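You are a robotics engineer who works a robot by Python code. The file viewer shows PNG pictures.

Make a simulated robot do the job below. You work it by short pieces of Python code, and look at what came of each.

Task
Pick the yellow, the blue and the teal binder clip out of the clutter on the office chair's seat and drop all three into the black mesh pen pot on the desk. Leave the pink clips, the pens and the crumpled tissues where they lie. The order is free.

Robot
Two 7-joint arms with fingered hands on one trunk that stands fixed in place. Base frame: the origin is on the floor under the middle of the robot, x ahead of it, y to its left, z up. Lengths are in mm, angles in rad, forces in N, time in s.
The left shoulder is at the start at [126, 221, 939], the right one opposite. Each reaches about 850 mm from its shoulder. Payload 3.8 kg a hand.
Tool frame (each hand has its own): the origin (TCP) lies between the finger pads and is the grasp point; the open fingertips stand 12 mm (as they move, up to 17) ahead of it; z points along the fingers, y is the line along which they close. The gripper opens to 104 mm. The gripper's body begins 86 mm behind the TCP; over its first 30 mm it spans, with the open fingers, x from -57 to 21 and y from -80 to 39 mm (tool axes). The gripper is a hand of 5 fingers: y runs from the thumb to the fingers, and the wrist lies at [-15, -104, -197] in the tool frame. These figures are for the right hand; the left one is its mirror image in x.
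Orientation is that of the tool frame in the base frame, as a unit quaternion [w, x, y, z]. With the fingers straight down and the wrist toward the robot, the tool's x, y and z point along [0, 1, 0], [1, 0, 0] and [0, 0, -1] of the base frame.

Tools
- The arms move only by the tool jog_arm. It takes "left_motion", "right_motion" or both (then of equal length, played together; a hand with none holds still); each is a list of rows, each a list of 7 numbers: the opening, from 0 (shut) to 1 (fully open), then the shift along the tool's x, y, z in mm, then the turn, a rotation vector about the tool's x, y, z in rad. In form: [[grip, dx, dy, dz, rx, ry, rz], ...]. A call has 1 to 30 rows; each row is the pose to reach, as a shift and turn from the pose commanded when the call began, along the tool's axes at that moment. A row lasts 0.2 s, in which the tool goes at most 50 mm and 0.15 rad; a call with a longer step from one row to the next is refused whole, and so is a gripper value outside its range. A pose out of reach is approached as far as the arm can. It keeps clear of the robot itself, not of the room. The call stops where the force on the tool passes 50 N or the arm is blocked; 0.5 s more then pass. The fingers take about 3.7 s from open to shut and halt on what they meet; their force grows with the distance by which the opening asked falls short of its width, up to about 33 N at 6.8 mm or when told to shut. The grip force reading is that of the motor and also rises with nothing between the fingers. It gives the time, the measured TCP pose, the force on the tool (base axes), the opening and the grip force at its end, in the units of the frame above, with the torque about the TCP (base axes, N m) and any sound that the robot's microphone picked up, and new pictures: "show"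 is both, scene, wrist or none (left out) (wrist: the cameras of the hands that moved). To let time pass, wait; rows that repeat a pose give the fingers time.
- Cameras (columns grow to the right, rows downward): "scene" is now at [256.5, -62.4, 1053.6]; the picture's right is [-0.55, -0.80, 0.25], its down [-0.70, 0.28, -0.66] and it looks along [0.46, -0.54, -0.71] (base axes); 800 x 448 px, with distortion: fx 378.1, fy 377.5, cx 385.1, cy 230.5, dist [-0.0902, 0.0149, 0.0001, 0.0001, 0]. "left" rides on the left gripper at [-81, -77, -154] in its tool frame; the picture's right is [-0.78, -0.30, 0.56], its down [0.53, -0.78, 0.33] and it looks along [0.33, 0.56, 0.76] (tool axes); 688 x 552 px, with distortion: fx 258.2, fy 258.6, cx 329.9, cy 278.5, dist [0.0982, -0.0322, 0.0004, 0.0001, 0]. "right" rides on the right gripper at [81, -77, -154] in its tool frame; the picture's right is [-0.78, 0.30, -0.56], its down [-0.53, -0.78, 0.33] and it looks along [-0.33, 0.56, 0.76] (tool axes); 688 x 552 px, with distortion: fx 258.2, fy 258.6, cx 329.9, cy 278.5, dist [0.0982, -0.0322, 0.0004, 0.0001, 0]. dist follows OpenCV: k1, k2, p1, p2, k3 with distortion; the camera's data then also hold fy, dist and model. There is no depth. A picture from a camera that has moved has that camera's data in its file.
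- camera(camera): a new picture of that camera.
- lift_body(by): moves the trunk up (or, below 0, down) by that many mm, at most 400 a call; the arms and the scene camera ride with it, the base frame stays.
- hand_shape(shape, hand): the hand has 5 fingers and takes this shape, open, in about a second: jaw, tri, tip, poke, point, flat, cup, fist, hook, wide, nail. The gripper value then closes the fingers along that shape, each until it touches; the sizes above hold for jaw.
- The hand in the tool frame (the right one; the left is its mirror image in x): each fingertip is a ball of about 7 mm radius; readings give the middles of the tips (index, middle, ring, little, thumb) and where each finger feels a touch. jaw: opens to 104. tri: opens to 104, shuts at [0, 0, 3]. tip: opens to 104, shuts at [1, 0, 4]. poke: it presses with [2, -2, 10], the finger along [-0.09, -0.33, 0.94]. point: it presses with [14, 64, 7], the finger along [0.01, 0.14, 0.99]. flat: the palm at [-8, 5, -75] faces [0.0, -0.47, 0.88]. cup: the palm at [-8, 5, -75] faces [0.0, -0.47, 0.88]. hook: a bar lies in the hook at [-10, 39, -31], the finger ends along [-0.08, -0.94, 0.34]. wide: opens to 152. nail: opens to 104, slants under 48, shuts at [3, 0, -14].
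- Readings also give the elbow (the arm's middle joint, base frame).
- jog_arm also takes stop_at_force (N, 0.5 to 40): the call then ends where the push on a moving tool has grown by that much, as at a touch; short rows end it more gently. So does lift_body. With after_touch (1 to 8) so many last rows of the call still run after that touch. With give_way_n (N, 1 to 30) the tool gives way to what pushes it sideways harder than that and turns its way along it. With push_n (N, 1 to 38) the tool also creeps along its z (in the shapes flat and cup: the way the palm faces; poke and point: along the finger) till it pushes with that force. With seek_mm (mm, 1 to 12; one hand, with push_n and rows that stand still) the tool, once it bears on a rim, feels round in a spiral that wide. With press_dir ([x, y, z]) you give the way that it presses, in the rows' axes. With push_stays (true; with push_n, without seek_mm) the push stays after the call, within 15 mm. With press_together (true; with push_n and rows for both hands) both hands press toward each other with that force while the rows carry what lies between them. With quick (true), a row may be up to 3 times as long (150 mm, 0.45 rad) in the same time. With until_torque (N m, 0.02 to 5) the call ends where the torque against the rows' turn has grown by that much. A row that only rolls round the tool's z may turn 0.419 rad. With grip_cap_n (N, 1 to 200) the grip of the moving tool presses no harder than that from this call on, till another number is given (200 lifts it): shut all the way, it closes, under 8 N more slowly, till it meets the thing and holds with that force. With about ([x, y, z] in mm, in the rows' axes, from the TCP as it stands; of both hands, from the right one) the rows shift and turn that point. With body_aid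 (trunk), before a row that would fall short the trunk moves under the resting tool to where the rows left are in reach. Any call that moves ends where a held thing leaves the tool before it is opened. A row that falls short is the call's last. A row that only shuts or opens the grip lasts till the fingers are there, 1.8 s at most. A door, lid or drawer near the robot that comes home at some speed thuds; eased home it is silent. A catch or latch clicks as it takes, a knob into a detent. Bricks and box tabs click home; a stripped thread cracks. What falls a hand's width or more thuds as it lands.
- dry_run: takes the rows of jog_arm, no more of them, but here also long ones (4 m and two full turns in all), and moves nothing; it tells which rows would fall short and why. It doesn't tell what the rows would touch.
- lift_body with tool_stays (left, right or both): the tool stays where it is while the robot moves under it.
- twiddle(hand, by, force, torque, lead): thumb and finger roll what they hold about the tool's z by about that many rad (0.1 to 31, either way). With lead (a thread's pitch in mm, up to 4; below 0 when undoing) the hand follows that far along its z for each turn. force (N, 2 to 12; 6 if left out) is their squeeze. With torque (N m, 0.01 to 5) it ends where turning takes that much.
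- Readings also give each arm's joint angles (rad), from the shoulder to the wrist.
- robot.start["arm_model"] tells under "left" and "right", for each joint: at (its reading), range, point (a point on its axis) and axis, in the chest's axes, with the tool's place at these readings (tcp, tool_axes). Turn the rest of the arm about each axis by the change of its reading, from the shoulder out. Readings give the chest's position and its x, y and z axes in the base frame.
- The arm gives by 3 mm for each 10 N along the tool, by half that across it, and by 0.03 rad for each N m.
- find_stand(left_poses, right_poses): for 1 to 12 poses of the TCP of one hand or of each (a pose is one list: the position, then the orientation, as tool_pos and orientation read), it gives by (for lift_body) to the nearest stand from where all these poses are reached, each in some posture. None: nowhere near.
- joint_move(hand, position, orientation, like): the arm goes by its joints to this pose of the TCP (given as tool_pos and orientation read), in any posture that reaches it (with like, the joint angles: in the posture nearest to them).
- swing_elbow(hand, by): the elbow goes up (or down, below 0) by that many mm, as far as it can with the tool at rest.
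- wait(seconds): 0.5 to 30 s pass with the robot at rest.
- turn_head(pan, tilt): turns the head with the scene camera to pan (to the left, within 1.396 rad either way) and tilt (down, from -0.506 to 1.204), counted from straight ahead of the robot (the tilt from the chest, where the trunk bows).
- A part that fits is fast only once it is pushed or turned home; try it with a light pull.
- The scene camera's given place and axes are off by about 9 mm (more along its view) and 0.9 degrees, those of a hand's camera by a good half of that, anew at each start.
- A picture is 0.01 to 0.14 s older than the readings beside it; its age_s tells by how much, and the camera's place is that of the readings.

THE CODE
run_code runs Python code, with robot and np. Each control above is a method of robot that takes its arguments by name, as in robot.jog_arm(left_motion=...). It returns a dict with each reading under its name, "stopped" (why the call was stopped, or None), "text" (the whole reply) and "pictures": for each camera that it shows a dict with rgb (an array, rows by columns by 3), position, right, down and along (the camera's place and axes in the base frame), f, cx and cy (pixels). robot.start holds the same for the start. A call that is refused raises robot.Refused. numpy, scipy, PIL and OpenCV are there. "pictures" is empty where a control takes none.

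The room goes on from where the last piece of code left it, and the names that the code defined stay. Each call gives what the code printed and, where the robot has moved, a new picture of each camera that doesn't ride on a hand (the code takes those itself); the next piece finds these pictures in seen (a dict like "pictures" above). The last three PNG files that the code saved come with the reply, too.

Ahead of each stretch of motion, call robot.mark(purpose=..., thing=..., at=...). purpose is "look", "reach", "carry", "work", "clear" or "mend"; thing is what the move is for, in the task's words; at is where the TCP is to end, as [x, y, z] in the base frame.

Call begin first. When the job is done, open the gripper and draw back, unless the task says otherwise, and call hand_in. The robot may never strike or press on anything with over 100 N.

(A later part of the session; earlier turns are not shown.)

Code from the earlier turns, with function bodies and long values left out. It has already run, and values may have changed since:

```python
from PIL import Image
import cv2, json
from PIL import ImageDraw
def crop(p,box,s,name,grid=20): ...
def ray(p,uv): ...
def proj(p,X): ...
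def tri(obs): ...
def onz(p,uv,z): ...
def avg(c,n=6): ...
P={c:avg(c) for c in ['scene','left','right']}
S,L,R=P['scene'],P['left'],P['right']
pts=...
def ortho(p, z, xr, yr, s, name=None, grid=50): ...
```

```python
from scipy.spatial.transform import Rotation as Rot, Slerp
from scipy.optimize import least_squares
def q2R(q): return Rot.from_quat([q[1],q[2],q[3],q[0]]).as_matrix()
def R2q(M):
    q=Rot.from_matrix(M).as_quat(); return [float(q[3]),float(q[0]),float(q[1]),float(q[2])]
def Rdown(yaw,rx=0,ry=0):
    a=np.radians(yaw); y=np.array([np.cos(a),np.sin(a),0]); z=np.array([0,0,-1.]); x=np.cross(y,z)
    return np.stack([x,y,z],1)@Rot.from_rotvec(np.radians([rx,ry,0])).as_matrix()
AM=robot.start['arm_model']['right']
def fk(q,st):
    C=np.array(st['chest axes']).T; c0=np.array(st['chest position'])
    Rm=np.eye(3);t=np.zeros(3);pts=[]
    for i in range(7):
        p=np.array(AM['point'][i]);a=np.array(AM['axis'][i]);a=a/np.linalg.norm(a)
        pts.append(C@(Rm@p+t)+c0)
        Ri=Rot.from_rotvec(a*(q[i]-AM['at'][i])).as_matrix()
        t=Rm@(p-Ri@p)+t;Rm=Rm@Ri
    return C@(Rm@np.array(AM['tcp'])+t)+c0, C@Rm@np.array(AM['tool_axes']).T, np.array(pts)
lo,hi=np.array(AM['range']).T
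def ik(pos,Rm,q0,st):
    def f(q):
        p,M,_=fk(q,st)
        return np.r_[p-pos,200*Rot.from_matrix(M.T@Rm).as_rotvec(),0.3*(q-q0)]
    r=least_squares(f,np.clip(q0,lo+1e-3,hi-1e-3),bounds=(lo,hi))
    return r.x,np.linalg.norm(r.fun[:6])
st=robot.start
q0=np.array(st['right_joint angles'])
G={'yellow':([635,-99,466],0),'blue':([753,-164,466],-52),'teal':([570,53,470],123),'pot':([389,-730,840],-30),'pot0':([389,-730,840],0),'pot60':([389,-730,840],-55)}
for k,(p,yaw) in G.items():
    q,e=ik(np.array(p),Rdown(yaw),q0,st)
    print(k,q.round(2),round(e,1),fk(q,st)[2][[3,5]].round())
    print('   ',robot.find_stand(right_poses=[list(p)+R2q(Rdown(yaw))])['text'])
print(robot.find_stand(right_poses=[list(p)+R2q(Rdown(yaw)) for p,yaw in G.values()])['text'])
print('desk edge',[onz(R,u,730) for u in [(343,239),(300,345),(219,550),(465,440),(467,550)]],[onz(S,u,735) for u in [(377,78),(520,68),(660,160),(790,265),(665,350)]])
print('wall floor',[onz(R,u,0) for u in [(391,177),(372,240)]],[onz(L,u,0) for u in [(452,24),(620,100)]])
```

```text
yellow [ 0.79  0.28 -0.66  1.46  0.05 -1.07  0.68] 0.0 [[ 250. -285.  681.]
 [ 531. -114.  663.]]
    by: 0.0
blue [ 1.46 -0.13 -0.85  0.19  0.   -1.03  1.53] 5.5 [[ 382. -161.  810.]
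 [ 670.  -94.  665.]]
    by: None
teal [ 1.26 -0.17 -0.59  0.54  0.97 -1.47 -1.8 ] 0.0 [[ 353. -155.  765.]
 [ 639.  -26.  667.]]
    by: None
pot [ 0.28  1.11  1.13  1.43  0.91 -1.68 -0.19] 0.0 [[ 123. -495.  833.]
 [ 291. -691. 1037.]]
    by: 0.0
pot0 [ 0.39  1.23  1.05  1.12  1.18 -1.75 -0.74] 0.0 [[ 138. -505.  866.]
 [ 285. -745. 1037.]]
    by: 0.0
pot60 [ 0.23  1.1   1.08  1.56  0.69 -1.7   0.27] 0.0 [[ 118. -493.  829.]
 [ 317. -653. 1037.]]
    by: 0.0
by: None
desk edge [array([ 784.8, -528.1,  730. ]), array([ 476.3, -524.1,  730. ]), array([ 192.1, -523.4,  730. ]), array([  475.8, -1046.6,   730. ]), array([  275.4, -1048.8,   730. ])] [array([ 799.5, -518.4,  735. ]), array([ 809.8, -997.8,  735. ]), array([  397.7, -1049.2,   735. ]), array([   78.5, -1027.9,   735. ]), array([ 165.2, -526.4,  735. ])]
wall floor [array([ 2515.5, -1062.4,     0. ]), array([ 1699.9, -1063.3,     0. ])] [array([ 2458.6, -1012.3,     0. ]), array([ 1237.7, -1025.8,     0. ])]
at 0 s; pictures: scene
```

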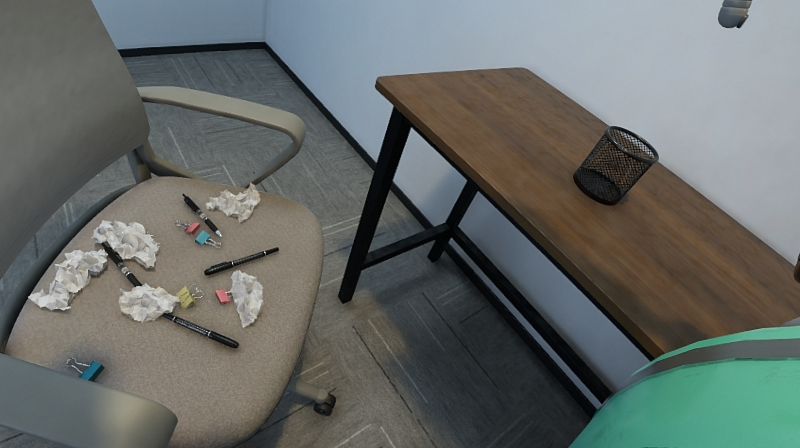

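```python
def fs(p,M): 
    return robot.find_stand(right_poses=[[float(v) for v in p]+R2q(M)])['by']
for k,yaws,rys in [('blue',(-52,-40),(-10,-15,-20,-25,-30)),('teal',(123,110),(10,15,20,25,30,35))]:
    p=G[k][0]
    for yaw in yaws:
        for ry in rys:
            M=Rdown(yaw,0,-ry)
            q,e=ik(np.array(p),M,q0,st)
            print(k,yaw,-ry,M[:,2].round(2),fs(p,M),q.round(2),round(e,1),fk(q,st)[2][[3,5]].round().tolist())
```

```text
blue -52 10 [ 0.14  0.11 -0.98] None [ 1.23  0.05 -0.71  0.67 -0.12 -1.09  1.58] 0.0 [[352.0, -215.0, 753.0], [650.0, -112.0, 658.0]]
blue -52 15 [ 0.2   0.16 -0.97] None [ 1.15  0.09 -0.65  0.8  -0.16 -1.06  1.61] 0.0 [[337.0, -229.0, 735.0], [637.0, -122.0, 653.0]]
blue -52 20 [ 0.27  0.21 -0.94] 0.0 [ 1.07  0.11 -0.59  0.89 -0.2  -1.    1.63] 0.0 [[321.0, -237.0, 721.0], [624.0, -132.0, 646.0]]
blue -52 25 [ 0.33  0.26 -0.91] 0.0 [ 1.    0.12 -0.53  0.96 -0.25 -0.93  1.65] 0.0 [[306.0, -241.0, 709.0], [612.0, -142.0, 638.0]]
blue -52 30 [ 0.39  0.31 -0.87] 0.0 [ 0.94  0.11 -0.45  1.01 -0.3  -0.85  1.67] 0.0 [[292.0, -241.0, 698.0], [601.0, -151.0, 629.0]]
blue -40 10 [ 0.11  0.13 -0.98] None [ 1.15  0.1  -0.62  0.8  -0.1  -1.    1.33] 0.0 [[338.0, -234.0, 737.0], [641.0, -135.0, 658.0]]
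blue -40 15 [ 0.17  0.2  -0.97] 0.0 [ 1.08  0.12 -0.56  0.89 -0.11 -0.95  1.33] 0.0 [[323.0, -242.0, 723.0], [631.0, -147.0, 653.0]]
blue -40 20 [ 0.22  0.26 -0.94] 0.0 [ 1.01  0.13 -0.48  0.95 -0.12 -0.88  1.32] 0.0 [[309.0, -245.0, 712.0], [621.0, -159.0, 646.0]]
blue -40 25 [ 0.27  0.32 -0.91] 0.0 [ 0.95  0.12 -0.38  1.   -0.13 -0.8   1.29] 0.0 [[296.0, -244.0, 701.0], [611.0, -171.0, 638.0]]
blue -40 30 [ 0.32  0.38 -0.87] 0.0 [ 0.89  0.08 -0.26  1.03 -0.14 -0.71  1.23] 0.0 [[282.0, -236.0, 691.0], [601.0, -182.0, 629.0]]
teal 123 -10 [ 0.15  0.09 -0.98] 0.0 [ 1.1  -0.01 -0.68  0.91  1.06 -1.39 -1.77] 0.0 [[325.0, -199.0, 725.0], [611.0, -45.0, 667.0]]
teal 123 -15 [ 0.22  0.14 -0.97] 0.0 [ 1.04  0.04 -0.69  1.02  1.08 -1.33 -1.79] 0.0 [[313.0, -215.0, 713.0], [596.0, -55.0, 664.0]]
teal 123 -20 [ 0.29  0.19 -0.94] 0.0 [ 0.98  0.09 -0.7   1.12  1.1  -1.26 -1.83] 0.0 [[300.0, -228.0, 703.0], [582.0, -64.0, 660.0]]
teal 123 -25 [ 0.35  0.23 -0.91] 0.0 [ 0.93  0.13 -0.69  1.19  1.11 -1.2  -1.87] 0.0 [[287.0, -240.0, 695.0], [568.0, -73.0, 655.0]]
teal 123 -30 [ 0.42  0.27 -0.87] 0.0 [ 0.88  0.16 -0.69  1.25  1.13 -1.13 -1.93] 0.0 [[275.0, -249.0, 688.0], [555.0, -81.0, 648.0]]
teal 123 -35 [ 0.48  0.31 -0.82] 0.0 [ 0.83  0.19 -0.67  1.3   1.15 -1.07 -2.01] 0.0 [[262.0, -257.0, 681.0], [542.0, -90.0, 640.0]]
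teal 110 -10 [ 0.16  0.06 -0.98] 0.0 [ 1.02  0.06 -0.71  1.08  1.04 -1.26 -1.52] 0.0 [[307.0, -220.0, 708.0], [587.0, -52.0, 667.0]]
teal 110 -15 [ 0.24  0.09 -0.97] 0.0 [ 0.97  0.11 -0.73  1.18  1.03 -1.19 -1.53] 0.0 [[295.0, -233.0, 700.0], [571.0, -58.0, 664.0]]
teal 110 -20 [ 0.32  0.12 -0.94] 0.0 [ 0.92  0.15 -0.74  1.26  1.03 -1.12 -1.56] 0.0 [[283.0, -246.0, 693.0], [556.0, -63.0, 660.0]]
teal 110 -25 [ 0.4   0.14 -0.91] 0.0 [ 0.87  0.19 -0.75  1.33  1.02 -1.04 -1.59] 0.0 [[271.0, -256.0, 687.0], [540.0, -69.0, 655.0]]
teal 110 -30 [ 0.47  0.17 -0.87] 0.0 [ 0.83  0.22 -0.76  1.38  1.02 -0.95 -1.63] 0.0 [[259.0, -266.0, 682.0], [525.0, -74.0, 648.0]]
teal 110 -35 [ 0.54  0.2  -0.82] 0.0 [ 0.79  0.25 -0.76  1.43  1.02 -0.87 -1.68] 0.0 [[248.0, -275.0, 678.0], [511.0, -80.0, 640.0]]
at 0 s; pictures: scene
```

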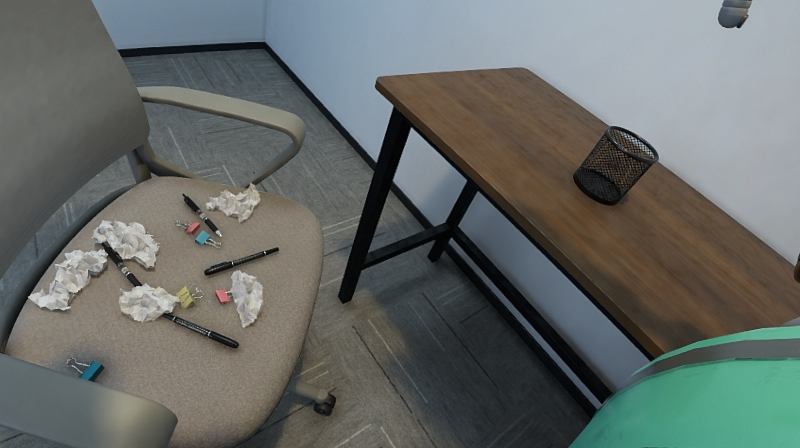

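```python
from scipy.interpolate import CubicSpline, PchipInterpolator
cur=dict(robot.start)
def pose(r=None):
    r=r or cur; return np.array(r['right_tool_pos'],float),q2R(r['right_orientation'])
def rows_from(ps,Ms,gs,base=None):
    p0,M0=base or pose()
    return [[float(np.clip(g,0,1))]+(M0.T@(p-p0)).tolist()+Rot.from_matrix(M0.T@M).as_rotvec().tolist() for p,M,g in zip(ps,Ms,gs)]
def bez(cp,t):
    cp=[np.array(c,float) for c in cp]
    while len(cp)>1: cp=[a*(1-t)+b*t for a,b in zip(cp[:-1],cp[1:])]
    return cp[0]
def path(ctrl,M1,g0,g1,vmax=42,wmax=0.13,base=None,rot=(0,1),gr=(0,1),nmin=3):
    p0,M0=base or pose(); cp=[p0]+list(ctrl)
    T=np.linspace(0,1,400);Q=np.array([bez(cp,t) for t in T]);sl=np.r_[0,np.cumsum(np.linalg.norm(np.diff(Q,axis=0),axis=1))]+T*1e-6
    sl/=sl[-1]; rv=Rot.from_matrix(M0.T@M1).as_rotvec()
    def prof(u,a=0.25):
        v=1/(1-a)
        return np.where(u<a,v*u*u/(2*a),np.where(u>1-a,1-v*(1-u)**2/(2*a),v*(u-a/2)))
    for n in range(nmin,61):
        u=np.arange(1,n+1)/n;s=prof(u)
        ps=np.array([bez(cp,np.interp(x,sl,T)) for x in s])
        w=prof(np.clip((u-rot[0])/(rot[1]-rot[0]),0,1))
        if np.linalg.norm(np.diff(np.r_[[p0],ps],axis=0),axis=1).max()<=vmax and np.diff(np.r_[0,w]).max()*np.linalg.norm(rv)<=wmax: break
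    Ms=[M0@Rot.from_rotvec(rv*x).as_matrix() for x in w]
    gs=g0+(g1-g0)*np.clip((u-gr[0])/(gr[1]-gr[0]),0,1)
    return ps,Ms,gs
def show(r):
    print('\n'.join(l for l in r['text'].split('\n') if not l.startswith('left_')))
def go(pth,base=None,**kw):
    global cur
    r=robot.jog_arm(right_motion=rows_from(*pth,base=base),**kw); cur.update(r); show(r); return r
def sim(pth,step=3):
    q=np.array(cur['right_joint angles'])
    for i,(p,M) in enumerate(zip(pth[0],pth[1])):
        q,e=ik(p,M,q,cur)
        if i%step==0 or i==len(pth[0])-1: print(i,p.round(),q.round(2),round(e,1),fk(q,cur)[2][[3,5]].round().tolist())
pt=path([(560,-200,900),(630,-105,720),(633,-101,590)],Rdown(0),1,0.5)
sim(pt)
print(robot.dry_run(right_motion=rows_from(*pt))['text'])
```

```text
0 [ 388. -404. 1046.] [ 0.76  1.56  0.76  1.96  1.74 -1.99  0.42] 0.0 [[140.0, -513.0, 963.0], [284.0, -419.0, 1243.0]]
3 [ 423. -363. 1015.] [ 0.68  1.6   0.69  2.07  1.74 -1.82  0.53] 0.0 [[141.0, -512.0, 970.0], [319.0, -378.0, 1212.0]]
6 [ 487. -286.  946.] [ 0.44  1.81  0.59  2.19  1.7  -1.42  0.75] 0.0 [[148.0, -500.0, 1025.0], [382.0, -301.0, 1143.0]]
9 [ 546. -213.  863.] [ 0.07  2.14  0.62  2.19  1.57 -1.04  1.04] 0.0 [[207.0, -457.0, 1093.0], [442.0, -228.0, 1060.0]]
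12 [ 595. -151.  765.] [-0.29  2.45  0.67  2.06  1.32 -0.83  1.39] 0.0 [[298.0, -394.0, 1102.0], [490.0, -166.0, 962.0]]
15 [ 626. -110.  656.] [-0.74  2.57  0.83  1.87  1.   -0.85  1.59] 0.0 [[369.0, -362.0, 1023.0], [522.0, -125.0, 853.0]]
18 [ 633. -101.  594.] [-1.    2.57  0.97  1.76  0.82 -0.89  1.6 ] 0.0 [[383.0, -360.0, 959.0], [529.0, -116.0, 792.0]]
19 [ 633. -101.  590.] [-1.02  2.57  0.97  1.75  0.81 -0.89  1.6 ] 0.0 [[383.0, -360.0, 955.0], [529.0, -116.0, 787.0]]
every row is in reach
right fingertips at the last pose, as now bent (base frame): [[689.0, -95.0, 587.0], [690.0, -112.0, 586.0], [691.0, -129.0, 590.0], [689.0, -144.0, 609.0], [572.0, -101.0, 588.0]]
at 0 s; pictures: scene
```

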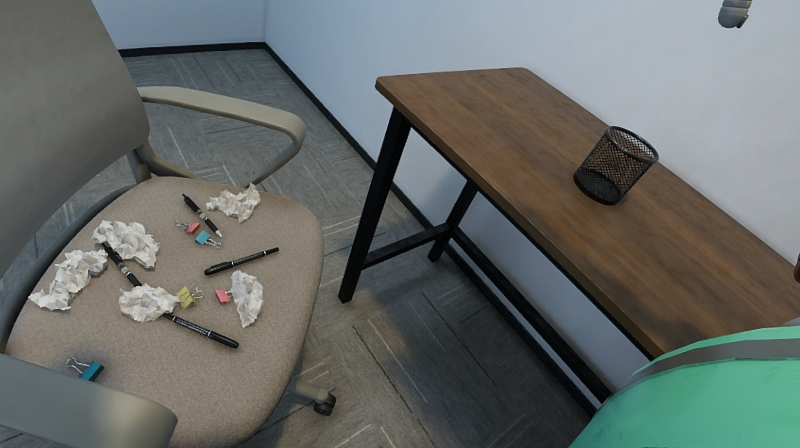

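```python
robot.mark(purpose='reach',thing='yellow binder clip',at=[635,-99,466])
r=robot.hand_shape(shape='tip',hand='right');cur.update(r);show(r)
pt=path([(540,-260,900),(630,-108,720),(634,-100,560)],Rdown(0),1,0.5)
r=go(pt)
V1={c:avg(c,4) for c in ['scene','left','right']}; V1['st']=dict(cur)
crop(V1['right'],(0,0,688,552),2,'a.png',50)
crop(V1['left'],(0,0,688,552),2,'b.png',50)
```

```text
time_s: 0.9
right_tool_pos: [386.0, -406.9, 1048.1]
right_orientation: [0.0, 0.707, 0.707, 0.0]
right_force: [0.2, -0.1, -0.2]
right_torque: [-0.01, -0.01, 0.01]
right_finger_gap: 103.3
right_finger_force: 0.1
right_shape: tip
right_fingertips: [[-0.6, 58.0, 2.5], [-8.7, -3.6, -42.5], [-26.0, -8.3, -49.9], [-36.0, -8.5, -56.0], [0.0, -59.6, 2.3]]
right_joint angles: [0.764, 1.555, 0.768, 1.951, 1.74, -2.005, 0.41]
right_elbow: [139.0, -514.2, 961.9]
trunk travel left (down, up): [-52.0, 404.0]
chest position: [89.1, 0.1, 954.9]
chest axes: [[0.9115, 0.0001, -0.4114], [0.0, 1.0, 0.0001], [0.4114, -0.0001, 0.9115]]
head pan, tilt: [-0.649, 0.475]
time_s: 5.6
right_tool_pos: [631.6, -99.3, 560.1]
right_orientation: [0.0, 0.707, 0.707, 0.0]
right_force: [0.0, 0.8, -0.1]
right_torque: [-0.01, 0.0, 0.0]
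right_finger_gap: 51.1
right_finger_force: 0.1
right_shape: tip
right_fingertips: [[-0.5, 32.6, 4.0], [-9.0, -3.9, -47.7], [-24.6, -6.9, -55.5], [-36.9, -8.5, -62.1], [0.0, -33.1, 3.2]]
right_joint angles: [-1.147, 2.559, 1.04, 1.707, 0.724, -0.908, 1.59]
right_elbow: [383.2, -361.2, 925.8]
right joints allow a turn about the tool's z of: [0.0, -0.698]
trunk travel left (down, up): [-52.0, 404.0]
chest position: [89.4, 0.1, 954.4]
chest axes: [[0.9111, 0.0, -0.4121], [0.0, 1.0, 0.0001], [0.4121, -0.0001, 0.9111]]
head pan, tilt: [-0.649, 0.475]
at 6 s; pictures: scene, a.png, b.png
```

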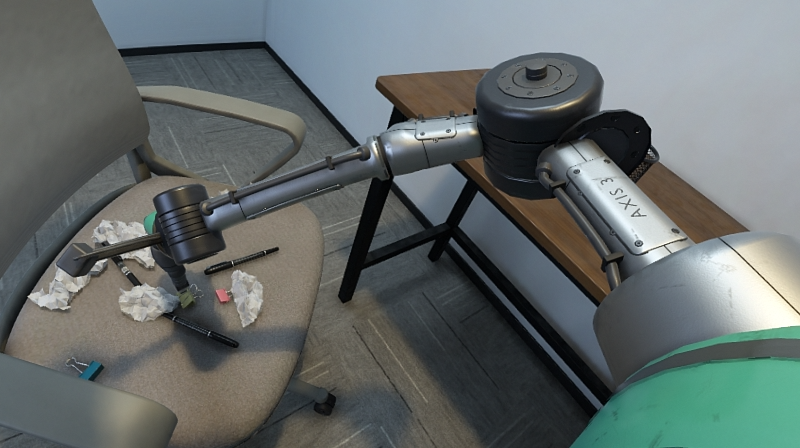

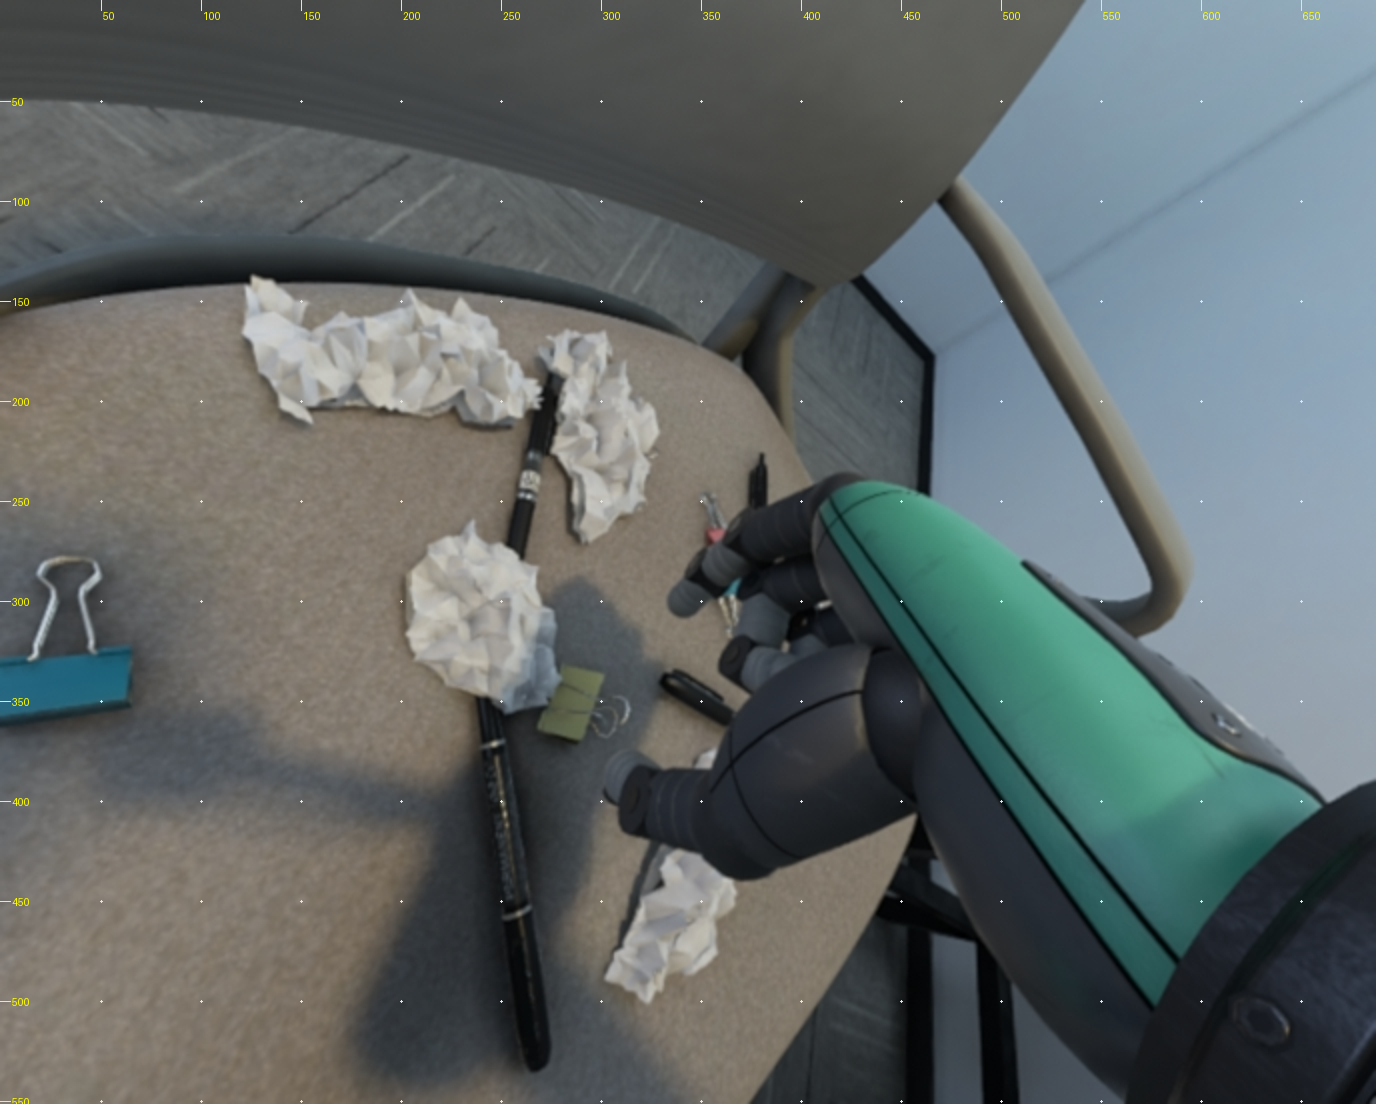

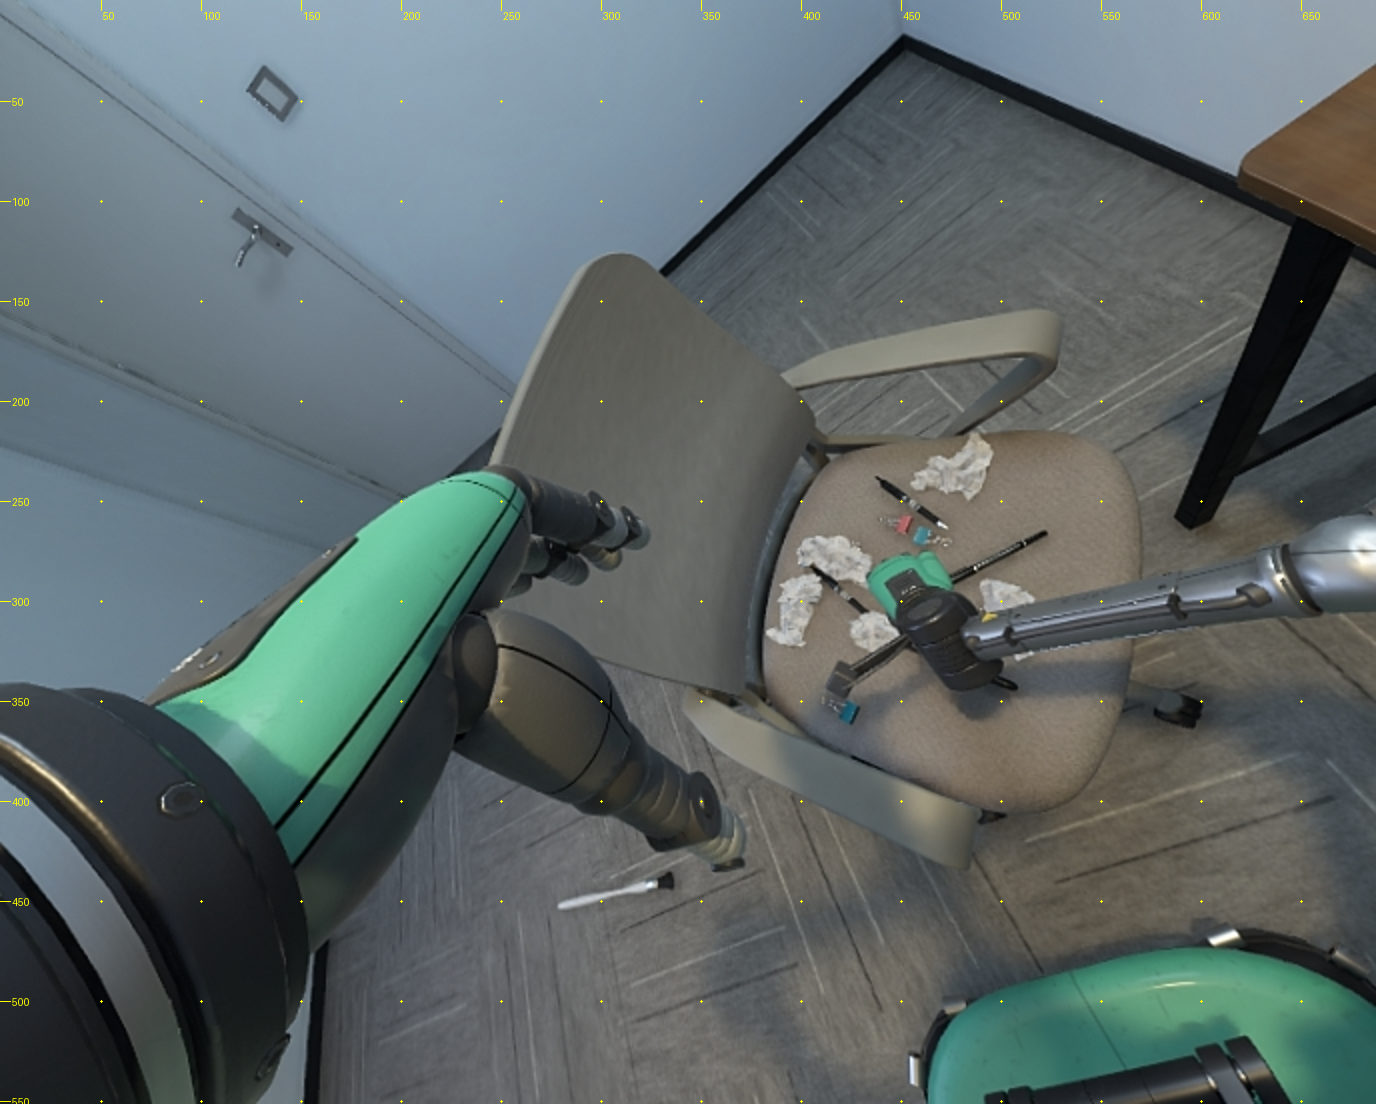

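```python
print(robot.dry_run(right_motion=[[0.5,0,2,50,0,0,0],[0.5,0,3,95,0,0,0]])['text'])
qa=np.array(cur['right_joint angles'])
qb,e=ik(np.array([630,-101,560.]),Rdown(0),np.array([1.1,0.5,-0.95,1.7,0.3,-1.2,0.8]),cur);print(qb.round(2),e,fk(qb,cur)[2][[3,5]].round())
def bodypts(q):
    p,M,J=fk(q,cur)
    return p,M,J[3],J[5],p+M@np.array([81,-77,-154])
def cost(x):
    qm=np.r_[x[0],1.45,x[1:]]; out=[]
    for A,B in((qa,qm),(qm,qb)):
        prev=None
        for t in np.linspace(0,1,6):
            p,M,el,w,c=bodypts(A+(B-A)*t)
            if prev is not None: out+=list((p-prev)*0.5)
            prev=p
            out+=list(60*Rot.from_matrix(M.T@Rdown(0)).as_rotvec())+[2*min(0,p[2]-560)]
        out+=list(10*(B-A))
    out.append(0.5*(bodypts(qm)[0][2]-700))
    return np.array(out)
x0=np.delete((qa+qb)/2,1)
hi2=hi.copy();hi2[3]=2.3
res=least_squares(cost,x0,bounds=(np.delete(lo,1),np.delete(hi2,1)))
qm=np.r_[res.x[0],1.45,res.x[1:]];print(qm.round(2))
for A,B in((qa,qm),(qm,qb),(qa,qb)):
    print()
    for t in np.linspace(0,1,7):
        p,M,el,w,c=bodypts(A+(B-A)*t);print(p.round(),M[:,2].round(2),el.round(),w.round(),c.round())
crop(V1['right'],(240,300,350,400),12,'a.png',10)
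crop(V1['right'],(0,250,110,380),9,'b.png',10)
```

```text
right hand would fall short: row 1, 2 (row 1: joint 1, 2 at its end (1 is at the shoulder); short by 45.0 mm and 0.0 rad; another posture of the arm reaches the last pose; with body_aid the robot looks for a place from which the rows are in reach)
right fingertips at the last pose, as now bent (base frame): [[668.0, -100.0, 461.0], [631.0, -109.0, 512.0], [628.0, -125.0, 520.0], [627.0, -137.0, 527.0], [602.0, -100.0, 462.0]]
[ 1.05  0.53 -0.91  1.71  0.31 -1.28  0.9 ] 7.34382646363308e-05 [[ 294. -349.  735.]
 [ 526. -116.  757.]]
[-0.07  1.45  0.26  2.3   0.97 -0.68  0.75]

[ 631. -100.  559.] [-0. -0. -1.] [ 383. -360.  923.] [ 527. -115.  757.] [554. -19. 713.]
[ 637. -192.  594.] [ 0.02 -0.1  -1.  ] [ 352. -407.  961.] [ 529. -189.  790.] [557. -97. 738.]
[ 624. -263.  624.] [ 0.02 -0.14 -0.99] [ 307. -447.  984.] [ 515. -252.  819.] [ 544. -162.  764.]
[ 598. -307.  645.] [ 0.02 -0.12 -0.99] [ 257. -478.  989.] [ 490. -299.  841.] [ 518. -208.  787.]
[ 570. -318.  658.] [ 0.03 -0.05 -1.  ] [ 207. -500.  976.] [ 459. -327.  853.] [ 485. -233.  806.]
[ 546. -297.  670.] [ 0.07  0.07 -0.99] [ 166. -512.  945.] [ 430. -336.  857.] [ 451. -235.  822.]
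[ 530. -249.  690.] [ 0.13  0.22 -0.97] [ 138. -512.  900.] [ 406. -325.  860.] [ 418. -218.  841.]

[ 530. -249.  690.] [ 0.13  0.22 -0.97] [ 138. -512.  900.] [ 406. -325.  860.] [ 418. -218.  841.]
[ 546. -288.  657.] [ 0.13  0.2  -0.97] [ 130. -503.  856.] [ 418. -344.  831.] [ 446. -241.  812.]
[ 559. -295.  618.] [ 0.1   0.2  -0.97] [ 139. -485.  811.] [ 435. -341.  799.] [ 473. -240.  779.]
[ 574. -271.  583.] [ 0.05  0.2  -0.98] [ 164. -460.  773.] [ 459. -312.  770.] [ 500. -214.  748.]
[ 591. -224.  558.] [ 0.    0.18 -0.98] [ 202. -428.  745.] [ 486. -262.  752.] [ 524. -163.  726.]
[ 611. -163.  550.] [-0.02  0.12 -0.99] [ 247. -391.  732.] [ 510. -194.  748.] [543. -96. 715.]
[ 630. -101.  560.] [-0. -0. -1.] [ 294. -349.  735.] [ 526. -116.  757.] [553. -20. 714.]

[ 631. -100.  559.] [-0. -0. -1.] [ 383. -360.  923.] [ 527. -115.  757.] [554. -19. 713.]
[ 676. -379.  643.] [ 0.1  -0.34 -0.93] [ 313. -442.  986.] [ 553. -299.  812.] [ 613. -233.  748.]
[ 600. -574.  680.] [-0.   -0.46 -0.89] [ 219. -495.  985.] [ 507. -442.  834.] [ 583. -405.  766.]
[ 511. -628.  618.] [-0.13 -0.36 -0.92] [ 149. -513.  920.] [ 451. -497.  789.] [ 530. -469.  720.]
[ 503. -535.  520.] [-0.17 -0.16 -0.97] [ 142. -491.  825.] [ 450. -445.  718.] [ 524. -400.  652.]
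[ 571. -337.  487.] [-0.14 -0.02 -0.99] [ 201. -434.  751.] [ 498. -303.  696.] [ 557. -228.  643.]
[ 630. -101.  560.] [-0. -0. -1.] [ 294. -349.  735.] [ 526. -116.  757.] [553. -20. 714.]
at 6 s; pictures: scene, a.png, b.png
```

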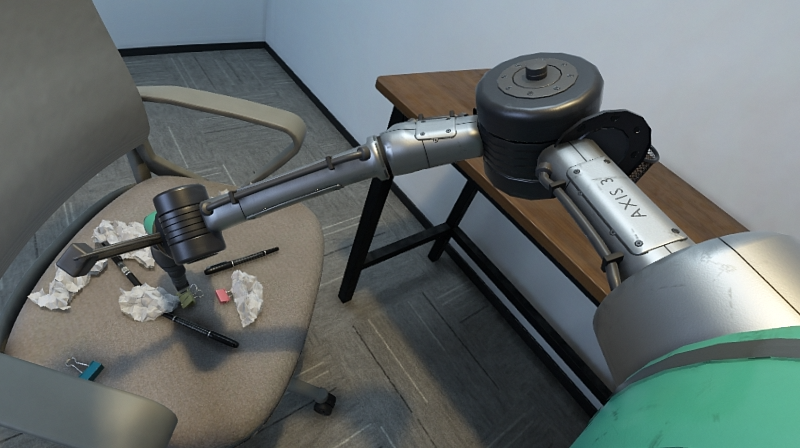

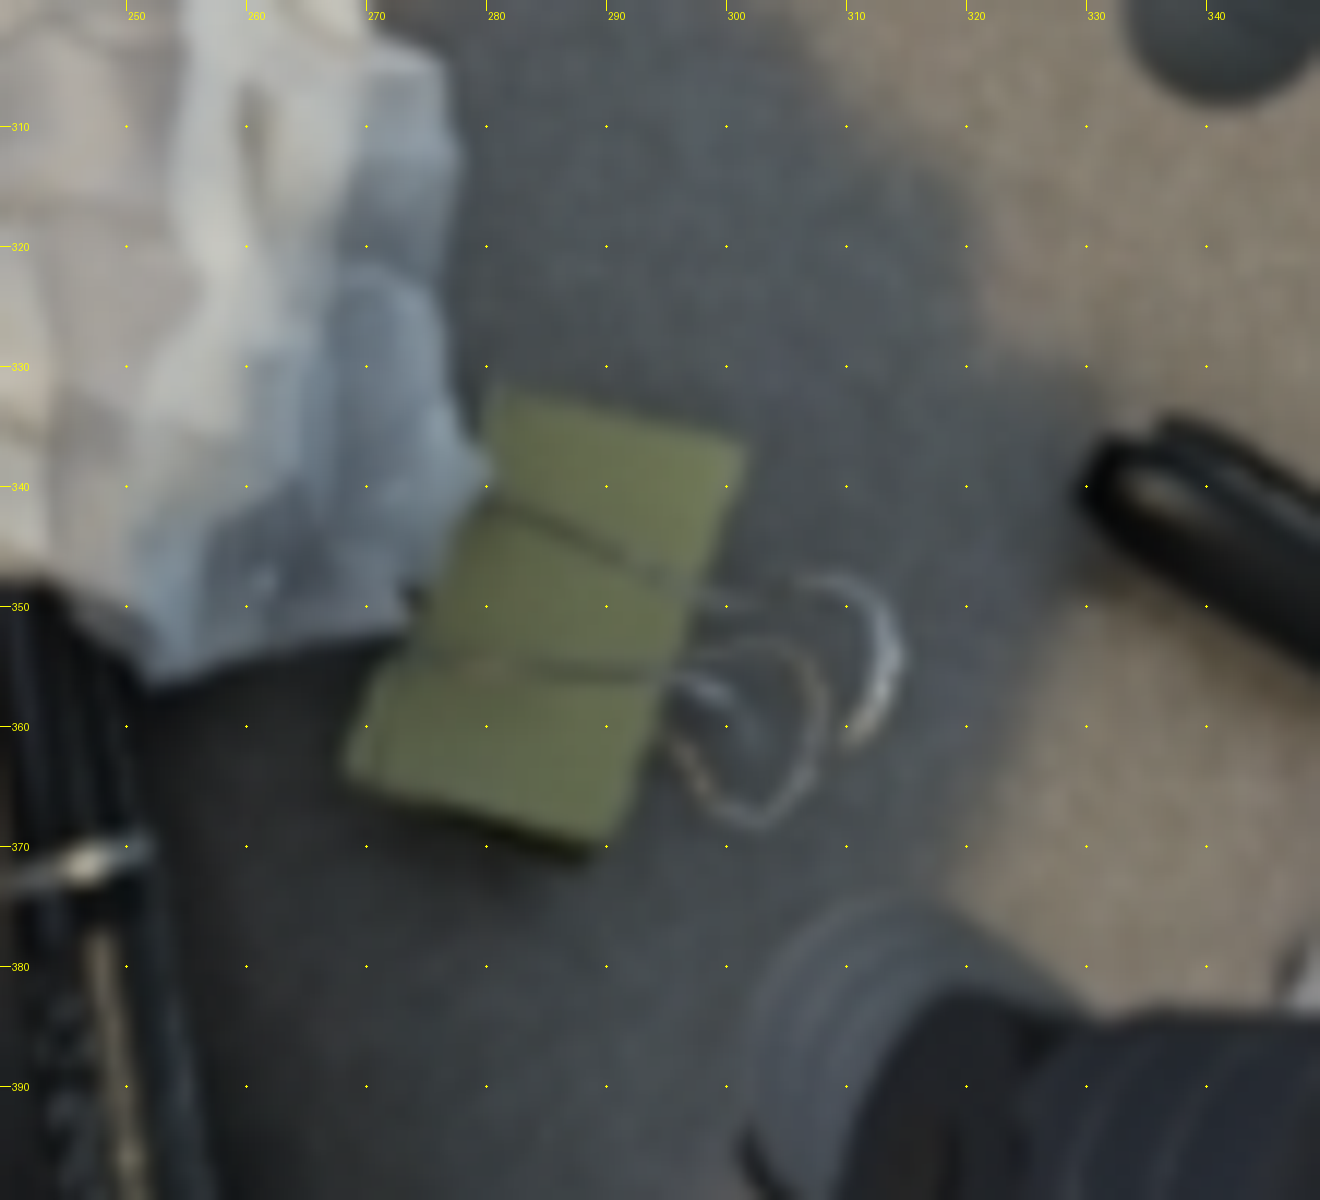

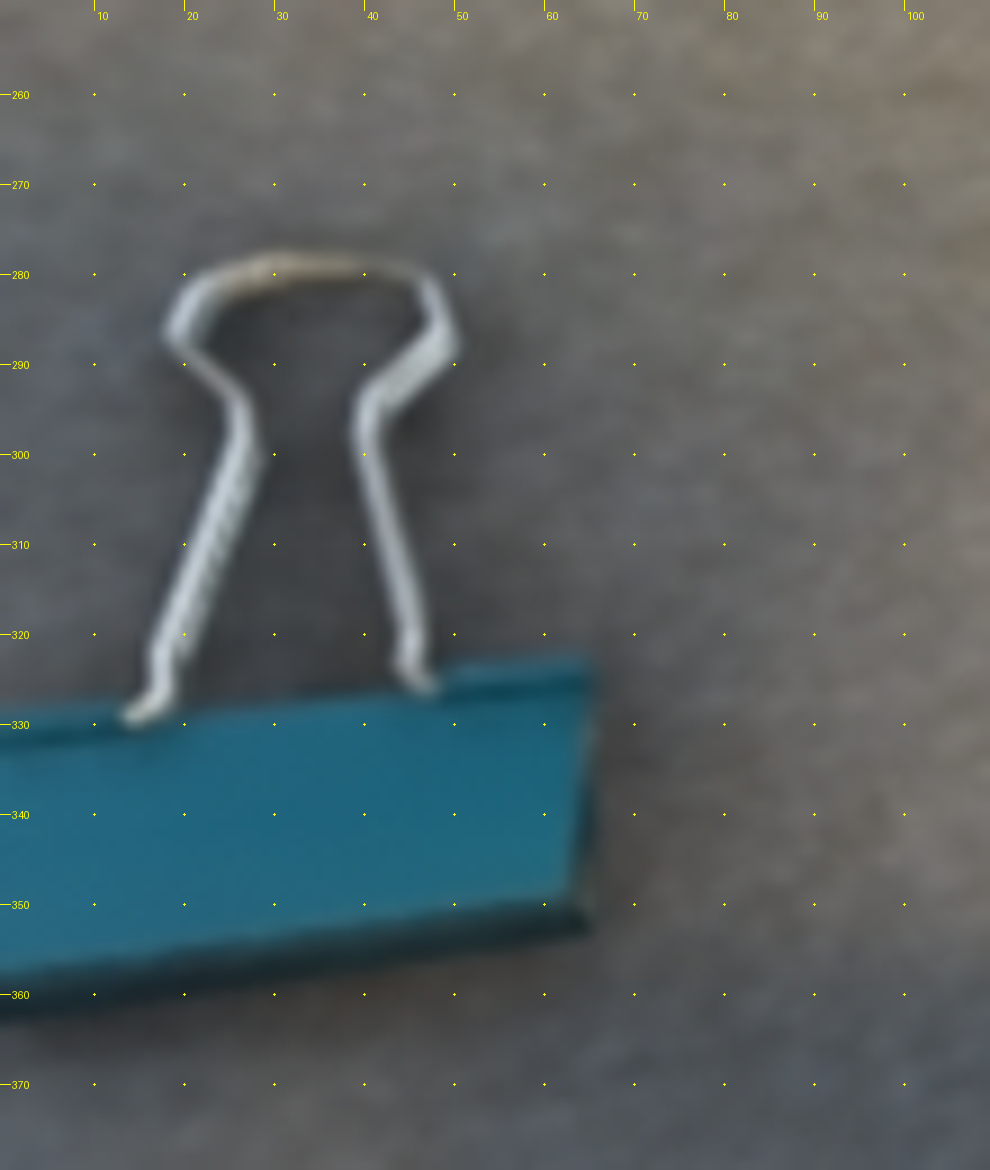

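```python
def ddesk(p): return np.linalg.norm([max(0,p[0]-800),max(0,p[1]+522),max(0,p[2]-735)])
qb,e=ik(np.array([632,-102,565.]),Rdown(0),np.array([1.35,0.6,-1.3,1.7,0.5,-1.2,1.1]),cur);print(qb.round(2),e,fk(qb,cur)[2][[3,5]].round())
def cost(x):
    qm=np.r_[x[0],1.42,x[1:]]; out=[]
    for A,B in((qa,qm),(qm,qb)):
        prev=None
        for t in np.linspace(0,1,7):
            p,M,el,w,c=bodypts(A+(B-A)*t)
            if prev is not None: out+=list((p-prev)*0.5)
            prev=p
            out+=list(60*Rot.from_matrix(M.T@Rdown(0)).as_rotvec())+[2*min(0,p[2]-560),5*min(0,ddesk(el)-125)]
        out+=list(10*(B-A))
    out.append(0.2*(bodypts(qm)[0][2]-700))
    return np.array(out)
res=least_squares(cost,np.delete(qm,1)-1e-3,bounds=(np.delete(lo,1),np.delete(hi2,1)))
qm=np.r_[res.x[0],1.42,res.x[1:]];print(qm.round(2))
for A,B in((qa,qm),(qm,qb)):
    print()
    for t in np.linspace(0,1,7):
        p,M,el,w,c=bodypts(A+(B-A)*t);print(p.round(),M[:,2].round(2),el.round(),w.round(),c.round(),round(ddesk(el)))
R1=V1['right']
for k,(l,r0,r1) in {'yellow':((462,311),(131.3,226.3),(285,350.5)),'penCring1':((458.7,324.8),(108.5,228.5),(246,371.3)),'penCring2':((484.7,334.7),(111,251.7),(257,455.5)),'penCend':((507.7,343.3),(112.8,272),(269,534)),'tisstip':((508.5,329),(132.3,268.5),(323,500)),'penB':((469,292.3),(159.5,227.8),(330,338))}.items():
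    print(k,tri([(L,l),(R,r0),(R1,r1)]),tri([(R,r0),(R1,r1)]))
p,M=pose()
print(proj(R1,[p+M@np.array(t) for t in cur['right_fingertips']]))
```

```text
[ 1.35  0.66 -1.28  1.72  0.48 -1.19  1.13] 4.695989758746925e-05 [[ 328. -377.  795.]
 [ 528. -117.  762.]]
[ 1.2   1.42 -0.7   2.3   1.2  -1.02  0.72]

[ 631. -100.  559.] [-0. -0. -1.] [ 383. -360.  923.] [ 527. -115.  757.] [554. -19. 713.] 248
[ 662. -257.  644.] [ 0.07 -0.23 -0.97] [ 340. -410. 1003.] [ 543. -218.  829.] [ 582. -137.  768.] 291
[ 639. -378.  714.] [ 0.06 -0.33 -0.94] [ 270. -453. 1045.] [ 522. -307.  892.] [ 573. -237.  825.] 317
[ 592. -434.  743.] [ 0.02 -0.28 -0.96] [ 200. -486. 1041.] [ 483. -363.  925.] [ 540. -295.  862.] 308
[ 559. -415.  741.] [ 0.02 -0.13 -0.99] [ 155. -506. 1001.] [ 451. -377.  933.] [ 504. -298.  880.] 266
[ 550. -334.  744.] [ 0.04  0.05 -1.  ] [ 151. -513.  948.] [ 436. -348.  935.] [ 473. -253.  898.] 213
[ 538. -217.  771.] [ 0.07  0.16 -0.98] [ 186. -507.  909.] [ 427. -287.  952.] [ 434. -182.  926.] 175

[ 538. -217.  771.] [ 0.07  0.16 -0.98] [ 186. -507.  909.] [ 427. -287.  952.] [ 434. -182.  926.] 175
[ 564. -211.  739.] [ 0.04  0.18 -0.98] [ 212. -496.  883.] [ 455. -277.  923.] [ 468. -172.  898.] 151
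[ 586. -198.  703.] [ 0.02  0.18 -0.98] [ 238. -480.  860.] [ 480. -259.  890.] [ 498. -154.  865.] 131
[ 603. -180.  665.] [-0.    0.16 -0.99] [ 263. -460.  839.] [ 501. -232.  857.] [ 522. -129.  829.] 121
[ 616. -157.  628.] [-0.02  0.12 -0.99] [ 287. -436.  821.] [ 516. -199.  823.] [540. -97. 792.] 122
[ 625. -131.  594.] [-0.02  0.07 -1.  ] [ 309. -408.  806.] [ 525. -160.  792.] [551. -61. 754.] 134
[ 632. -102.  565.] [-0. -0. -1.] [ 328. -377.  795.] [ 528. -117.  762.] [555. -21. 719.] 157
yellow (array([ 628. , -103.1,  479.6]), [3.9, 2.2, 2.0]) (array([ 627.3, -105.1,  479.3]), [0.2, 0.2])
penCring1 (array([597.6, -77. , 480.4]), [5.5, 3.5, 2.8]) (array([595.9, -79.4, 480. ]), [1.4, 1.4])
penCring2 (array([ 549.6, -114.3,  484.1]), [4.2, 2.6, 1.9]) (array([ 548.4, -116.4,  482.9]), [0.3, 0.3])
penCend (array([ 512. , -144.5,  484.3]), [4.4, 3.1, 1.8]) (array([ 510.5, -146.9,  482.9]), [0.2, 0.2])
tisstip (array([ 536.6, -167.9,  499.8]), [7.8, 6.3, 4.3]) (array([ 535.1, -172.9,  497.5]), [3.0, 3.0])
penB (array([ 663.4, -145.6,  478.8]), [4.8, 2.5, 2.5]) (array([ 661.8, -147.7,  478.5]), [0.1, 0.1])
[[338.20721301 292.72232147]
 [383.50906607 325.16085101]
 [412.10456972 340.46724511]
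 [436.55629064 351.77956587]
 [310.49570367 373.38705663]]
at 6 s; pictures: none, as the robot has not moved
```

```python
def dseg(p,a,b):
    t=np.clip((p-a)@(b-a)/((b-a)@(b-a)),0,1);return np.linalg.norm(p-a-t*(b-a))
def cost(x):
    qm=np.r_[x[0],1.45,x[1:]]; out=[]
    for A,B in((qa,qm),(qm,qb)):
        prev=None;a=fk(A,cur)[0];b=fk(B,cur)[0]
        for t in np.linspace(0,1,7):
            p,M,el,w,c=bodypts(A+(B-A)*t)
            if prev is not None: out+=list((p-prev)*0.5)
            prev=p
            out+=list(60*Rot.from_matrix(M.T@Rdown(0)).as_rotvec())+[2*min(0,p[2]-560),5*min(0,ddesk(el)-112),5*max(0,dseg(p,a,b)-170)]
        out+=list(10*(B-A))
    return np.array(out)
res=least_squares(cost,np.delete(qm,1)-1e-3,bounds=(np.delete(lo,1),np.delete(hi2,1)))
qm=np.r_[res.x[0],1.45,res.x[1:]];print(qm.round(2))
for A,B in((qa,qm),(qm,qb)):
    print();a=fk(A,cur)[0];b=fk(B,cur)[0]
    for t in np.linspace(0,1,7):
        p,M,el,w,c=bodypts(A+(B-A)*t);print(p.round(),M[:,2].round(2),el.round(),w.round(),c.round(),round(ddesk(el)),round(ddesk(p)),round(dseg(p,a,b)))
```

```text
[ 0.85  1.45 -0.35  2.3   1.16 -1.    0.7 ]

[ 631. -100.  559.] [-0. -0. -1.] [ 383. -360.  923.] [ 527. -115.  757.] [554. -19. 713.] 248 422 0
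[ 658. -236.  634.] [ 0.06 -0.2  -0.98] [ 345. -408.  992.] [ 541. -206.  822.] [ 577. -122.  763.] 281 286 100
[ 643. -341.  698.] [ 0.06 -0.29 -0.95] [ 284. -450. 1031.] [ 525. -284.  880.] [ 570. -209.  814.] 305 181 153
[ 605. -398.  733.] [ 0.04 -0.27 -0.96] [ 220. -482. 1034.] [ 492. -338.  916.] [ 541. -264.  853.] 302 124 170
[ 572. -396.  742.] [ 0.04 -0.16 -0.99] [ 172. -503. 1004.] [ 459. -359.  932.] [ 506. -278.  876.] 270 127 157
[ 555. -339.  748.] [ 0.07 -0.01 -1.  ] [ 153. -513.  956.] [ 437. -346.  938.] [ 472. -252.  895.] 221 183 99
[ 543. -244.  771.] [ 0.11  0.13 -0.99] [ 170. -510.  908.] [ 423. -303.  950.] [ 435. -199.  921.] 174 281 0

[ 543. -244.  771.] [ 0.11  0.13 -0.99] [ 170. -510.  908.] [ 423. -303.  950.] [ 435. -199.  921.] 174 281 0
[ 567. -242.  735.] [ 0.08  0.18 -0.98] [ 191. -500.  875.] [ 450. -301.  916.] [ 470. -197.  892.] 142 280 23
[ 587. -228.  695.] [ 0.04  0.2  -0.98] [ 215. -485.  846.] [ 475. -285.  881.] [ 500. -181.  858.] 117 294 34
[ 602. -203.  656.] [ 0.    0.19 -0.98] [ 243. -464.  824.] [ 497. -255.  846.] [ 525. -153.  822.] 106 319 36
[ 614. -171.  619.] [-0.02  0.16 -0.99] [ 272. -439.  807.] [ 513. -215.  814.] [ 542. -114.  786.] 110 351 29
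[ 623. -136.  588.] [-0.03  0.09 -1.  ] [ 301. -410.  798.] [ 524. -167.  786.] [552. -68. 751.] 129 386 16
[ 632. -102.  565.] [-0. -0. -1.] [ 328. -377.  795.] [ 528. -117.  762.] [555. -21. 719.] 157 420 0
at 6 s; pictures: none, as the robot has not moved
```

```python
robot.mark(purpose='mend',thing='yellow binder clip',at=[632,-102,565])
pm,Mm,_=fk(qm,cur)
r=robot.joint_move(hand='right',position=pm.tolist(),orientation=R2q(Mm),like=qm.tolist());cur.update(r);show(r)
V2={c:avg(c,4) for c in ['right']}; V2['st']=dict(cur)
crop(V2['right'],(0,0,688,552),2,'a.png',50)
qn=np.array(cur['right_joint angles'])
if np.abs(qn-qm).max()<0.2 and qn[1]<1.53 and not r['stopped']:
    r=robot.joint_move(hand='right',position=[632,-102,565],orientation=R2q(Rdown(0)),like=qb.tolist());cur.update(r);show(r)
    V3={c:avg(c,4) for c in ['scene','left','right']}; V3['st']=dict(cur)
    crop(V3['right'],(0,0,688,552),2,'b.png',50)
```

```text
Traceback (most recent call last):
  File "code12", line 4, in <module>
    r=robot.joint_move(hand='right',position=pm.tolist(),orientation=R2q(Mm),like=qm.tolist());cur.update(r);show(r)
Refused: it found no way there; nothing moved
at 6 s; pictures: scene
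```

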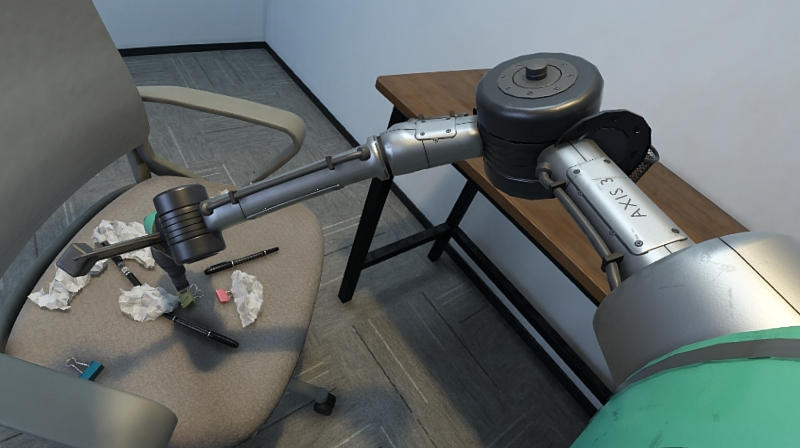

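```python
def plan_mid(q2,lim):
    def cost(x):
        qm=np.r_[x[0],q2,x[1:]]; out=[]
        for A,B in((qa,qm),(qm,qb)):
            prev=None;a=fk(A,cur)[0];b=fk(B,cur)[0]
            for t in np.linspace(0,1,7):
                p,M,el,w,c=bodypts(A+(B-A)*t)
                if prev is not None: out+=list((p-prev)*0.5)
                prev=p
                out+=list(60*Rot.from_matrix(M.T@Rdown(0)).as_rotvec())+[2*min(0,p[2]-560),5*min(0,ddesk(el)-112),5*max(0,np.linalg.norm(p-a-t*(b-a))-lim)]
            out+=list(10*(B-A))
        return np.array(out)
    res=least_squares(cost,np.delete(qm,1)-1e-3,bounds=(np.delete(lo,1),np.delete(hi2,1)))
    q=np.r_[res.x[0],q2,res.x[1:]];print(q.round(2))
    for A,B in((qa,q),(q,qb)):
        print();a=fk(A,cur)[0];b=fk(B,cur)[0]
        for t in np.linspace(0,1,7):
            p,M,el,w,c=bodypts(A+(B-A)*t);print(p.round(),M[:,2].round(2),el.round(),w.round(),c.round(),round(ddesk(el)),round(ddesk(p)),round(np.linalg.norm(p-a-t*(b-a))))
    return q
qm1=plan_mid(1.57,150)
qm2=plan_mid(1.7,150)
```

```text
[ 0.54  1.57  0.21  2.3   1.41 -1.    0.6 ]

[ 631. -100.  559.] [-0. -0. -1.] [ 383. -360.  923.] [ 527. -115.  757.] [554. -19. 713.] 248 422 0
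[ 655. -196.  636.] [ 0.05 -0.13 -0.99] [ 352. -402.  984.] [ 541. -183.  828.] [573. -94. 775.] 276 326 86
[ 650. -269.  708.] [ 0.07 -0.19 -0.98] [ 302. -439. 1024.] [ 531. -241.  895.] [ 569. -157.  838.] 300 253 138
[ 626. -313.  763.] [ 0.08 -0.17 -0.98] [ 246. -470. 1037.] [ 505. -286.  949.] [ 544. -202.  893.] 306 211 154
[ 595. -323.  801.] [ 0.1  -0.1  -0.99] [ 196. -493. 1024.] [ 470. -315.  987.] [ 507. -224.  938.] 290 210 133
[ 567. -299.  832.] [ 0.15  0.02 -0.99] [ 163. -507.  990.] [ 436. -325. 1012.] [ 463. -226.  974.] 256 244 79
[ 539. -247.  866.] [ 0.2   0.15 -0.97] [ 154. -513.  947.] [ 404. -317. 1031.] [ 413. -211. 1004.] 212 304 0

[ 539. -247.  866.] [ 0.2   0.15 -0.97] [ 154. -513.  947.] [ 404. -317. 1031.] [ 413. -211. 1004.] 212 304 0
[ 568. -274.  817.] [ 0.17  0.22 -0.96] [ 165. -509.  901.] [ 435. -340.  985.] [ 459. -235.  968.] 167 261 53
[ 592. -273.  757.] [ 0.11  0.27 -0.96] [ 187. -497.  860.] [ 466. -337.  931.] [ 499. -234.  919.] 128 250 78
[ 609. -246.  695.] [ 0.04  0.28 -0.96] [ 218. -476.  827.] [ 495. -306.  878.] [ 532. -205.  864.] 103 276 78
[ 620. -201.  640.] [-0.01  0.24 -0.97] [ 254. -449.  805.] [ 517. -253.  832.] [ 553. -152.  812.] 101 321 59
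[ 626. -149.  596.] [-0.04  0.14 -0.99] [ 292. -415.  794.] [ 529. -186.  794.] [561. -87. 763.] 122 373 32
[ 632. -102.  565.] [-0. -0. -1.] [ 328. -377.  795.] [ 528. -117.  762.] [555. -21. 719.] 157 420 0
[ 0.54  1.7  -0.08  2.3   1.32 -0.76  0.71]

[ 631. -100.  559.] [-0. -0. -1.] [ 383. -360.  923.] [ 527. -115.  757.] [554. -19. 713.] 248 422 0
[ 649. -193.  620.] [ 0.04 -0.13 -0.99] [ 355. -398.  984.] [ 537. -183.  814.] [566. -93. 759.] 278 329 80
[ 642. -269.  677.] [ 0.05 -0.19 -0.98] [ 309. -432. 1027.] [ 527. -244.  868.] [ 560. -158.  808.] 305 253 133
[ 618. -316.  719.] [ 0.05 -0.18 -0.98] [ 256. -461. 1045.] [ 503. -291.  910.] [ 537. -206.  852.] 316 206 152
[ 588. -328.  746.] [ 0.06 -0.1  -0.99] [ 205. -485. 1040.] [ 472. -321.  937.] [ 504. -230.  886.] 307 195 134
[ 563. -304.  766.] [ 0.09  0.02 -1.  ] [ 168. -501. 1014.] [ 442. -330.  953.] [ 467. -231.  914.] 280 221 81
[ 541. -249.  789.] [ 0.13  0.17 -0.98] [ 151. -511.  977.] [ 418. -319.  963.] [ 428. -213.  939.] 242 279 0

[ 541. -249.  789.] [ 0.13  0.17 -0.98] [ 151. -511.  977.] [ 418. -319.  963.] [ 428. -213.  939.] 242 279 0
[ 563. -275.  751.] [ 0.12  0.22 -0.97] [ 158. -512.  925.] [ 438. -339.  925.] [ 463. -235.  908.] 190 247 52
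[ 582. -275.  702.] [ 0.08  0.26 -0.96] [ 179. -503.  877.] [ 462. -335.  882.] [ 495. -233.  866.] 144 247 77
[ 597. -249.  653.] [ 0.03  0.26 -0.97] [ 209. -484.  838.] [ 487. -306.  839.] [ 523. -205.  823.] 110 273 79
[ 610. -206.  611.] [-0.02  0.22 -0.97] [ 247. -455.  810.] [ 509. -255.  804.] [ 544. -154.  782.] 101 316 62
[ 621. -153.  581.] [-0.04  0.13 -0.99] [ 288. -419.  796.] [ 523. -189.  779.] [555. -90. 747.] 119 369 35
[ 632. -102.  565.] [-0. -0. -1.] [ 328. -377.  795.] [ 528. -117.  762.] [555. -21. 719.] 157 420 0
at 6 s; pictures: none, as the robot has not moved
```

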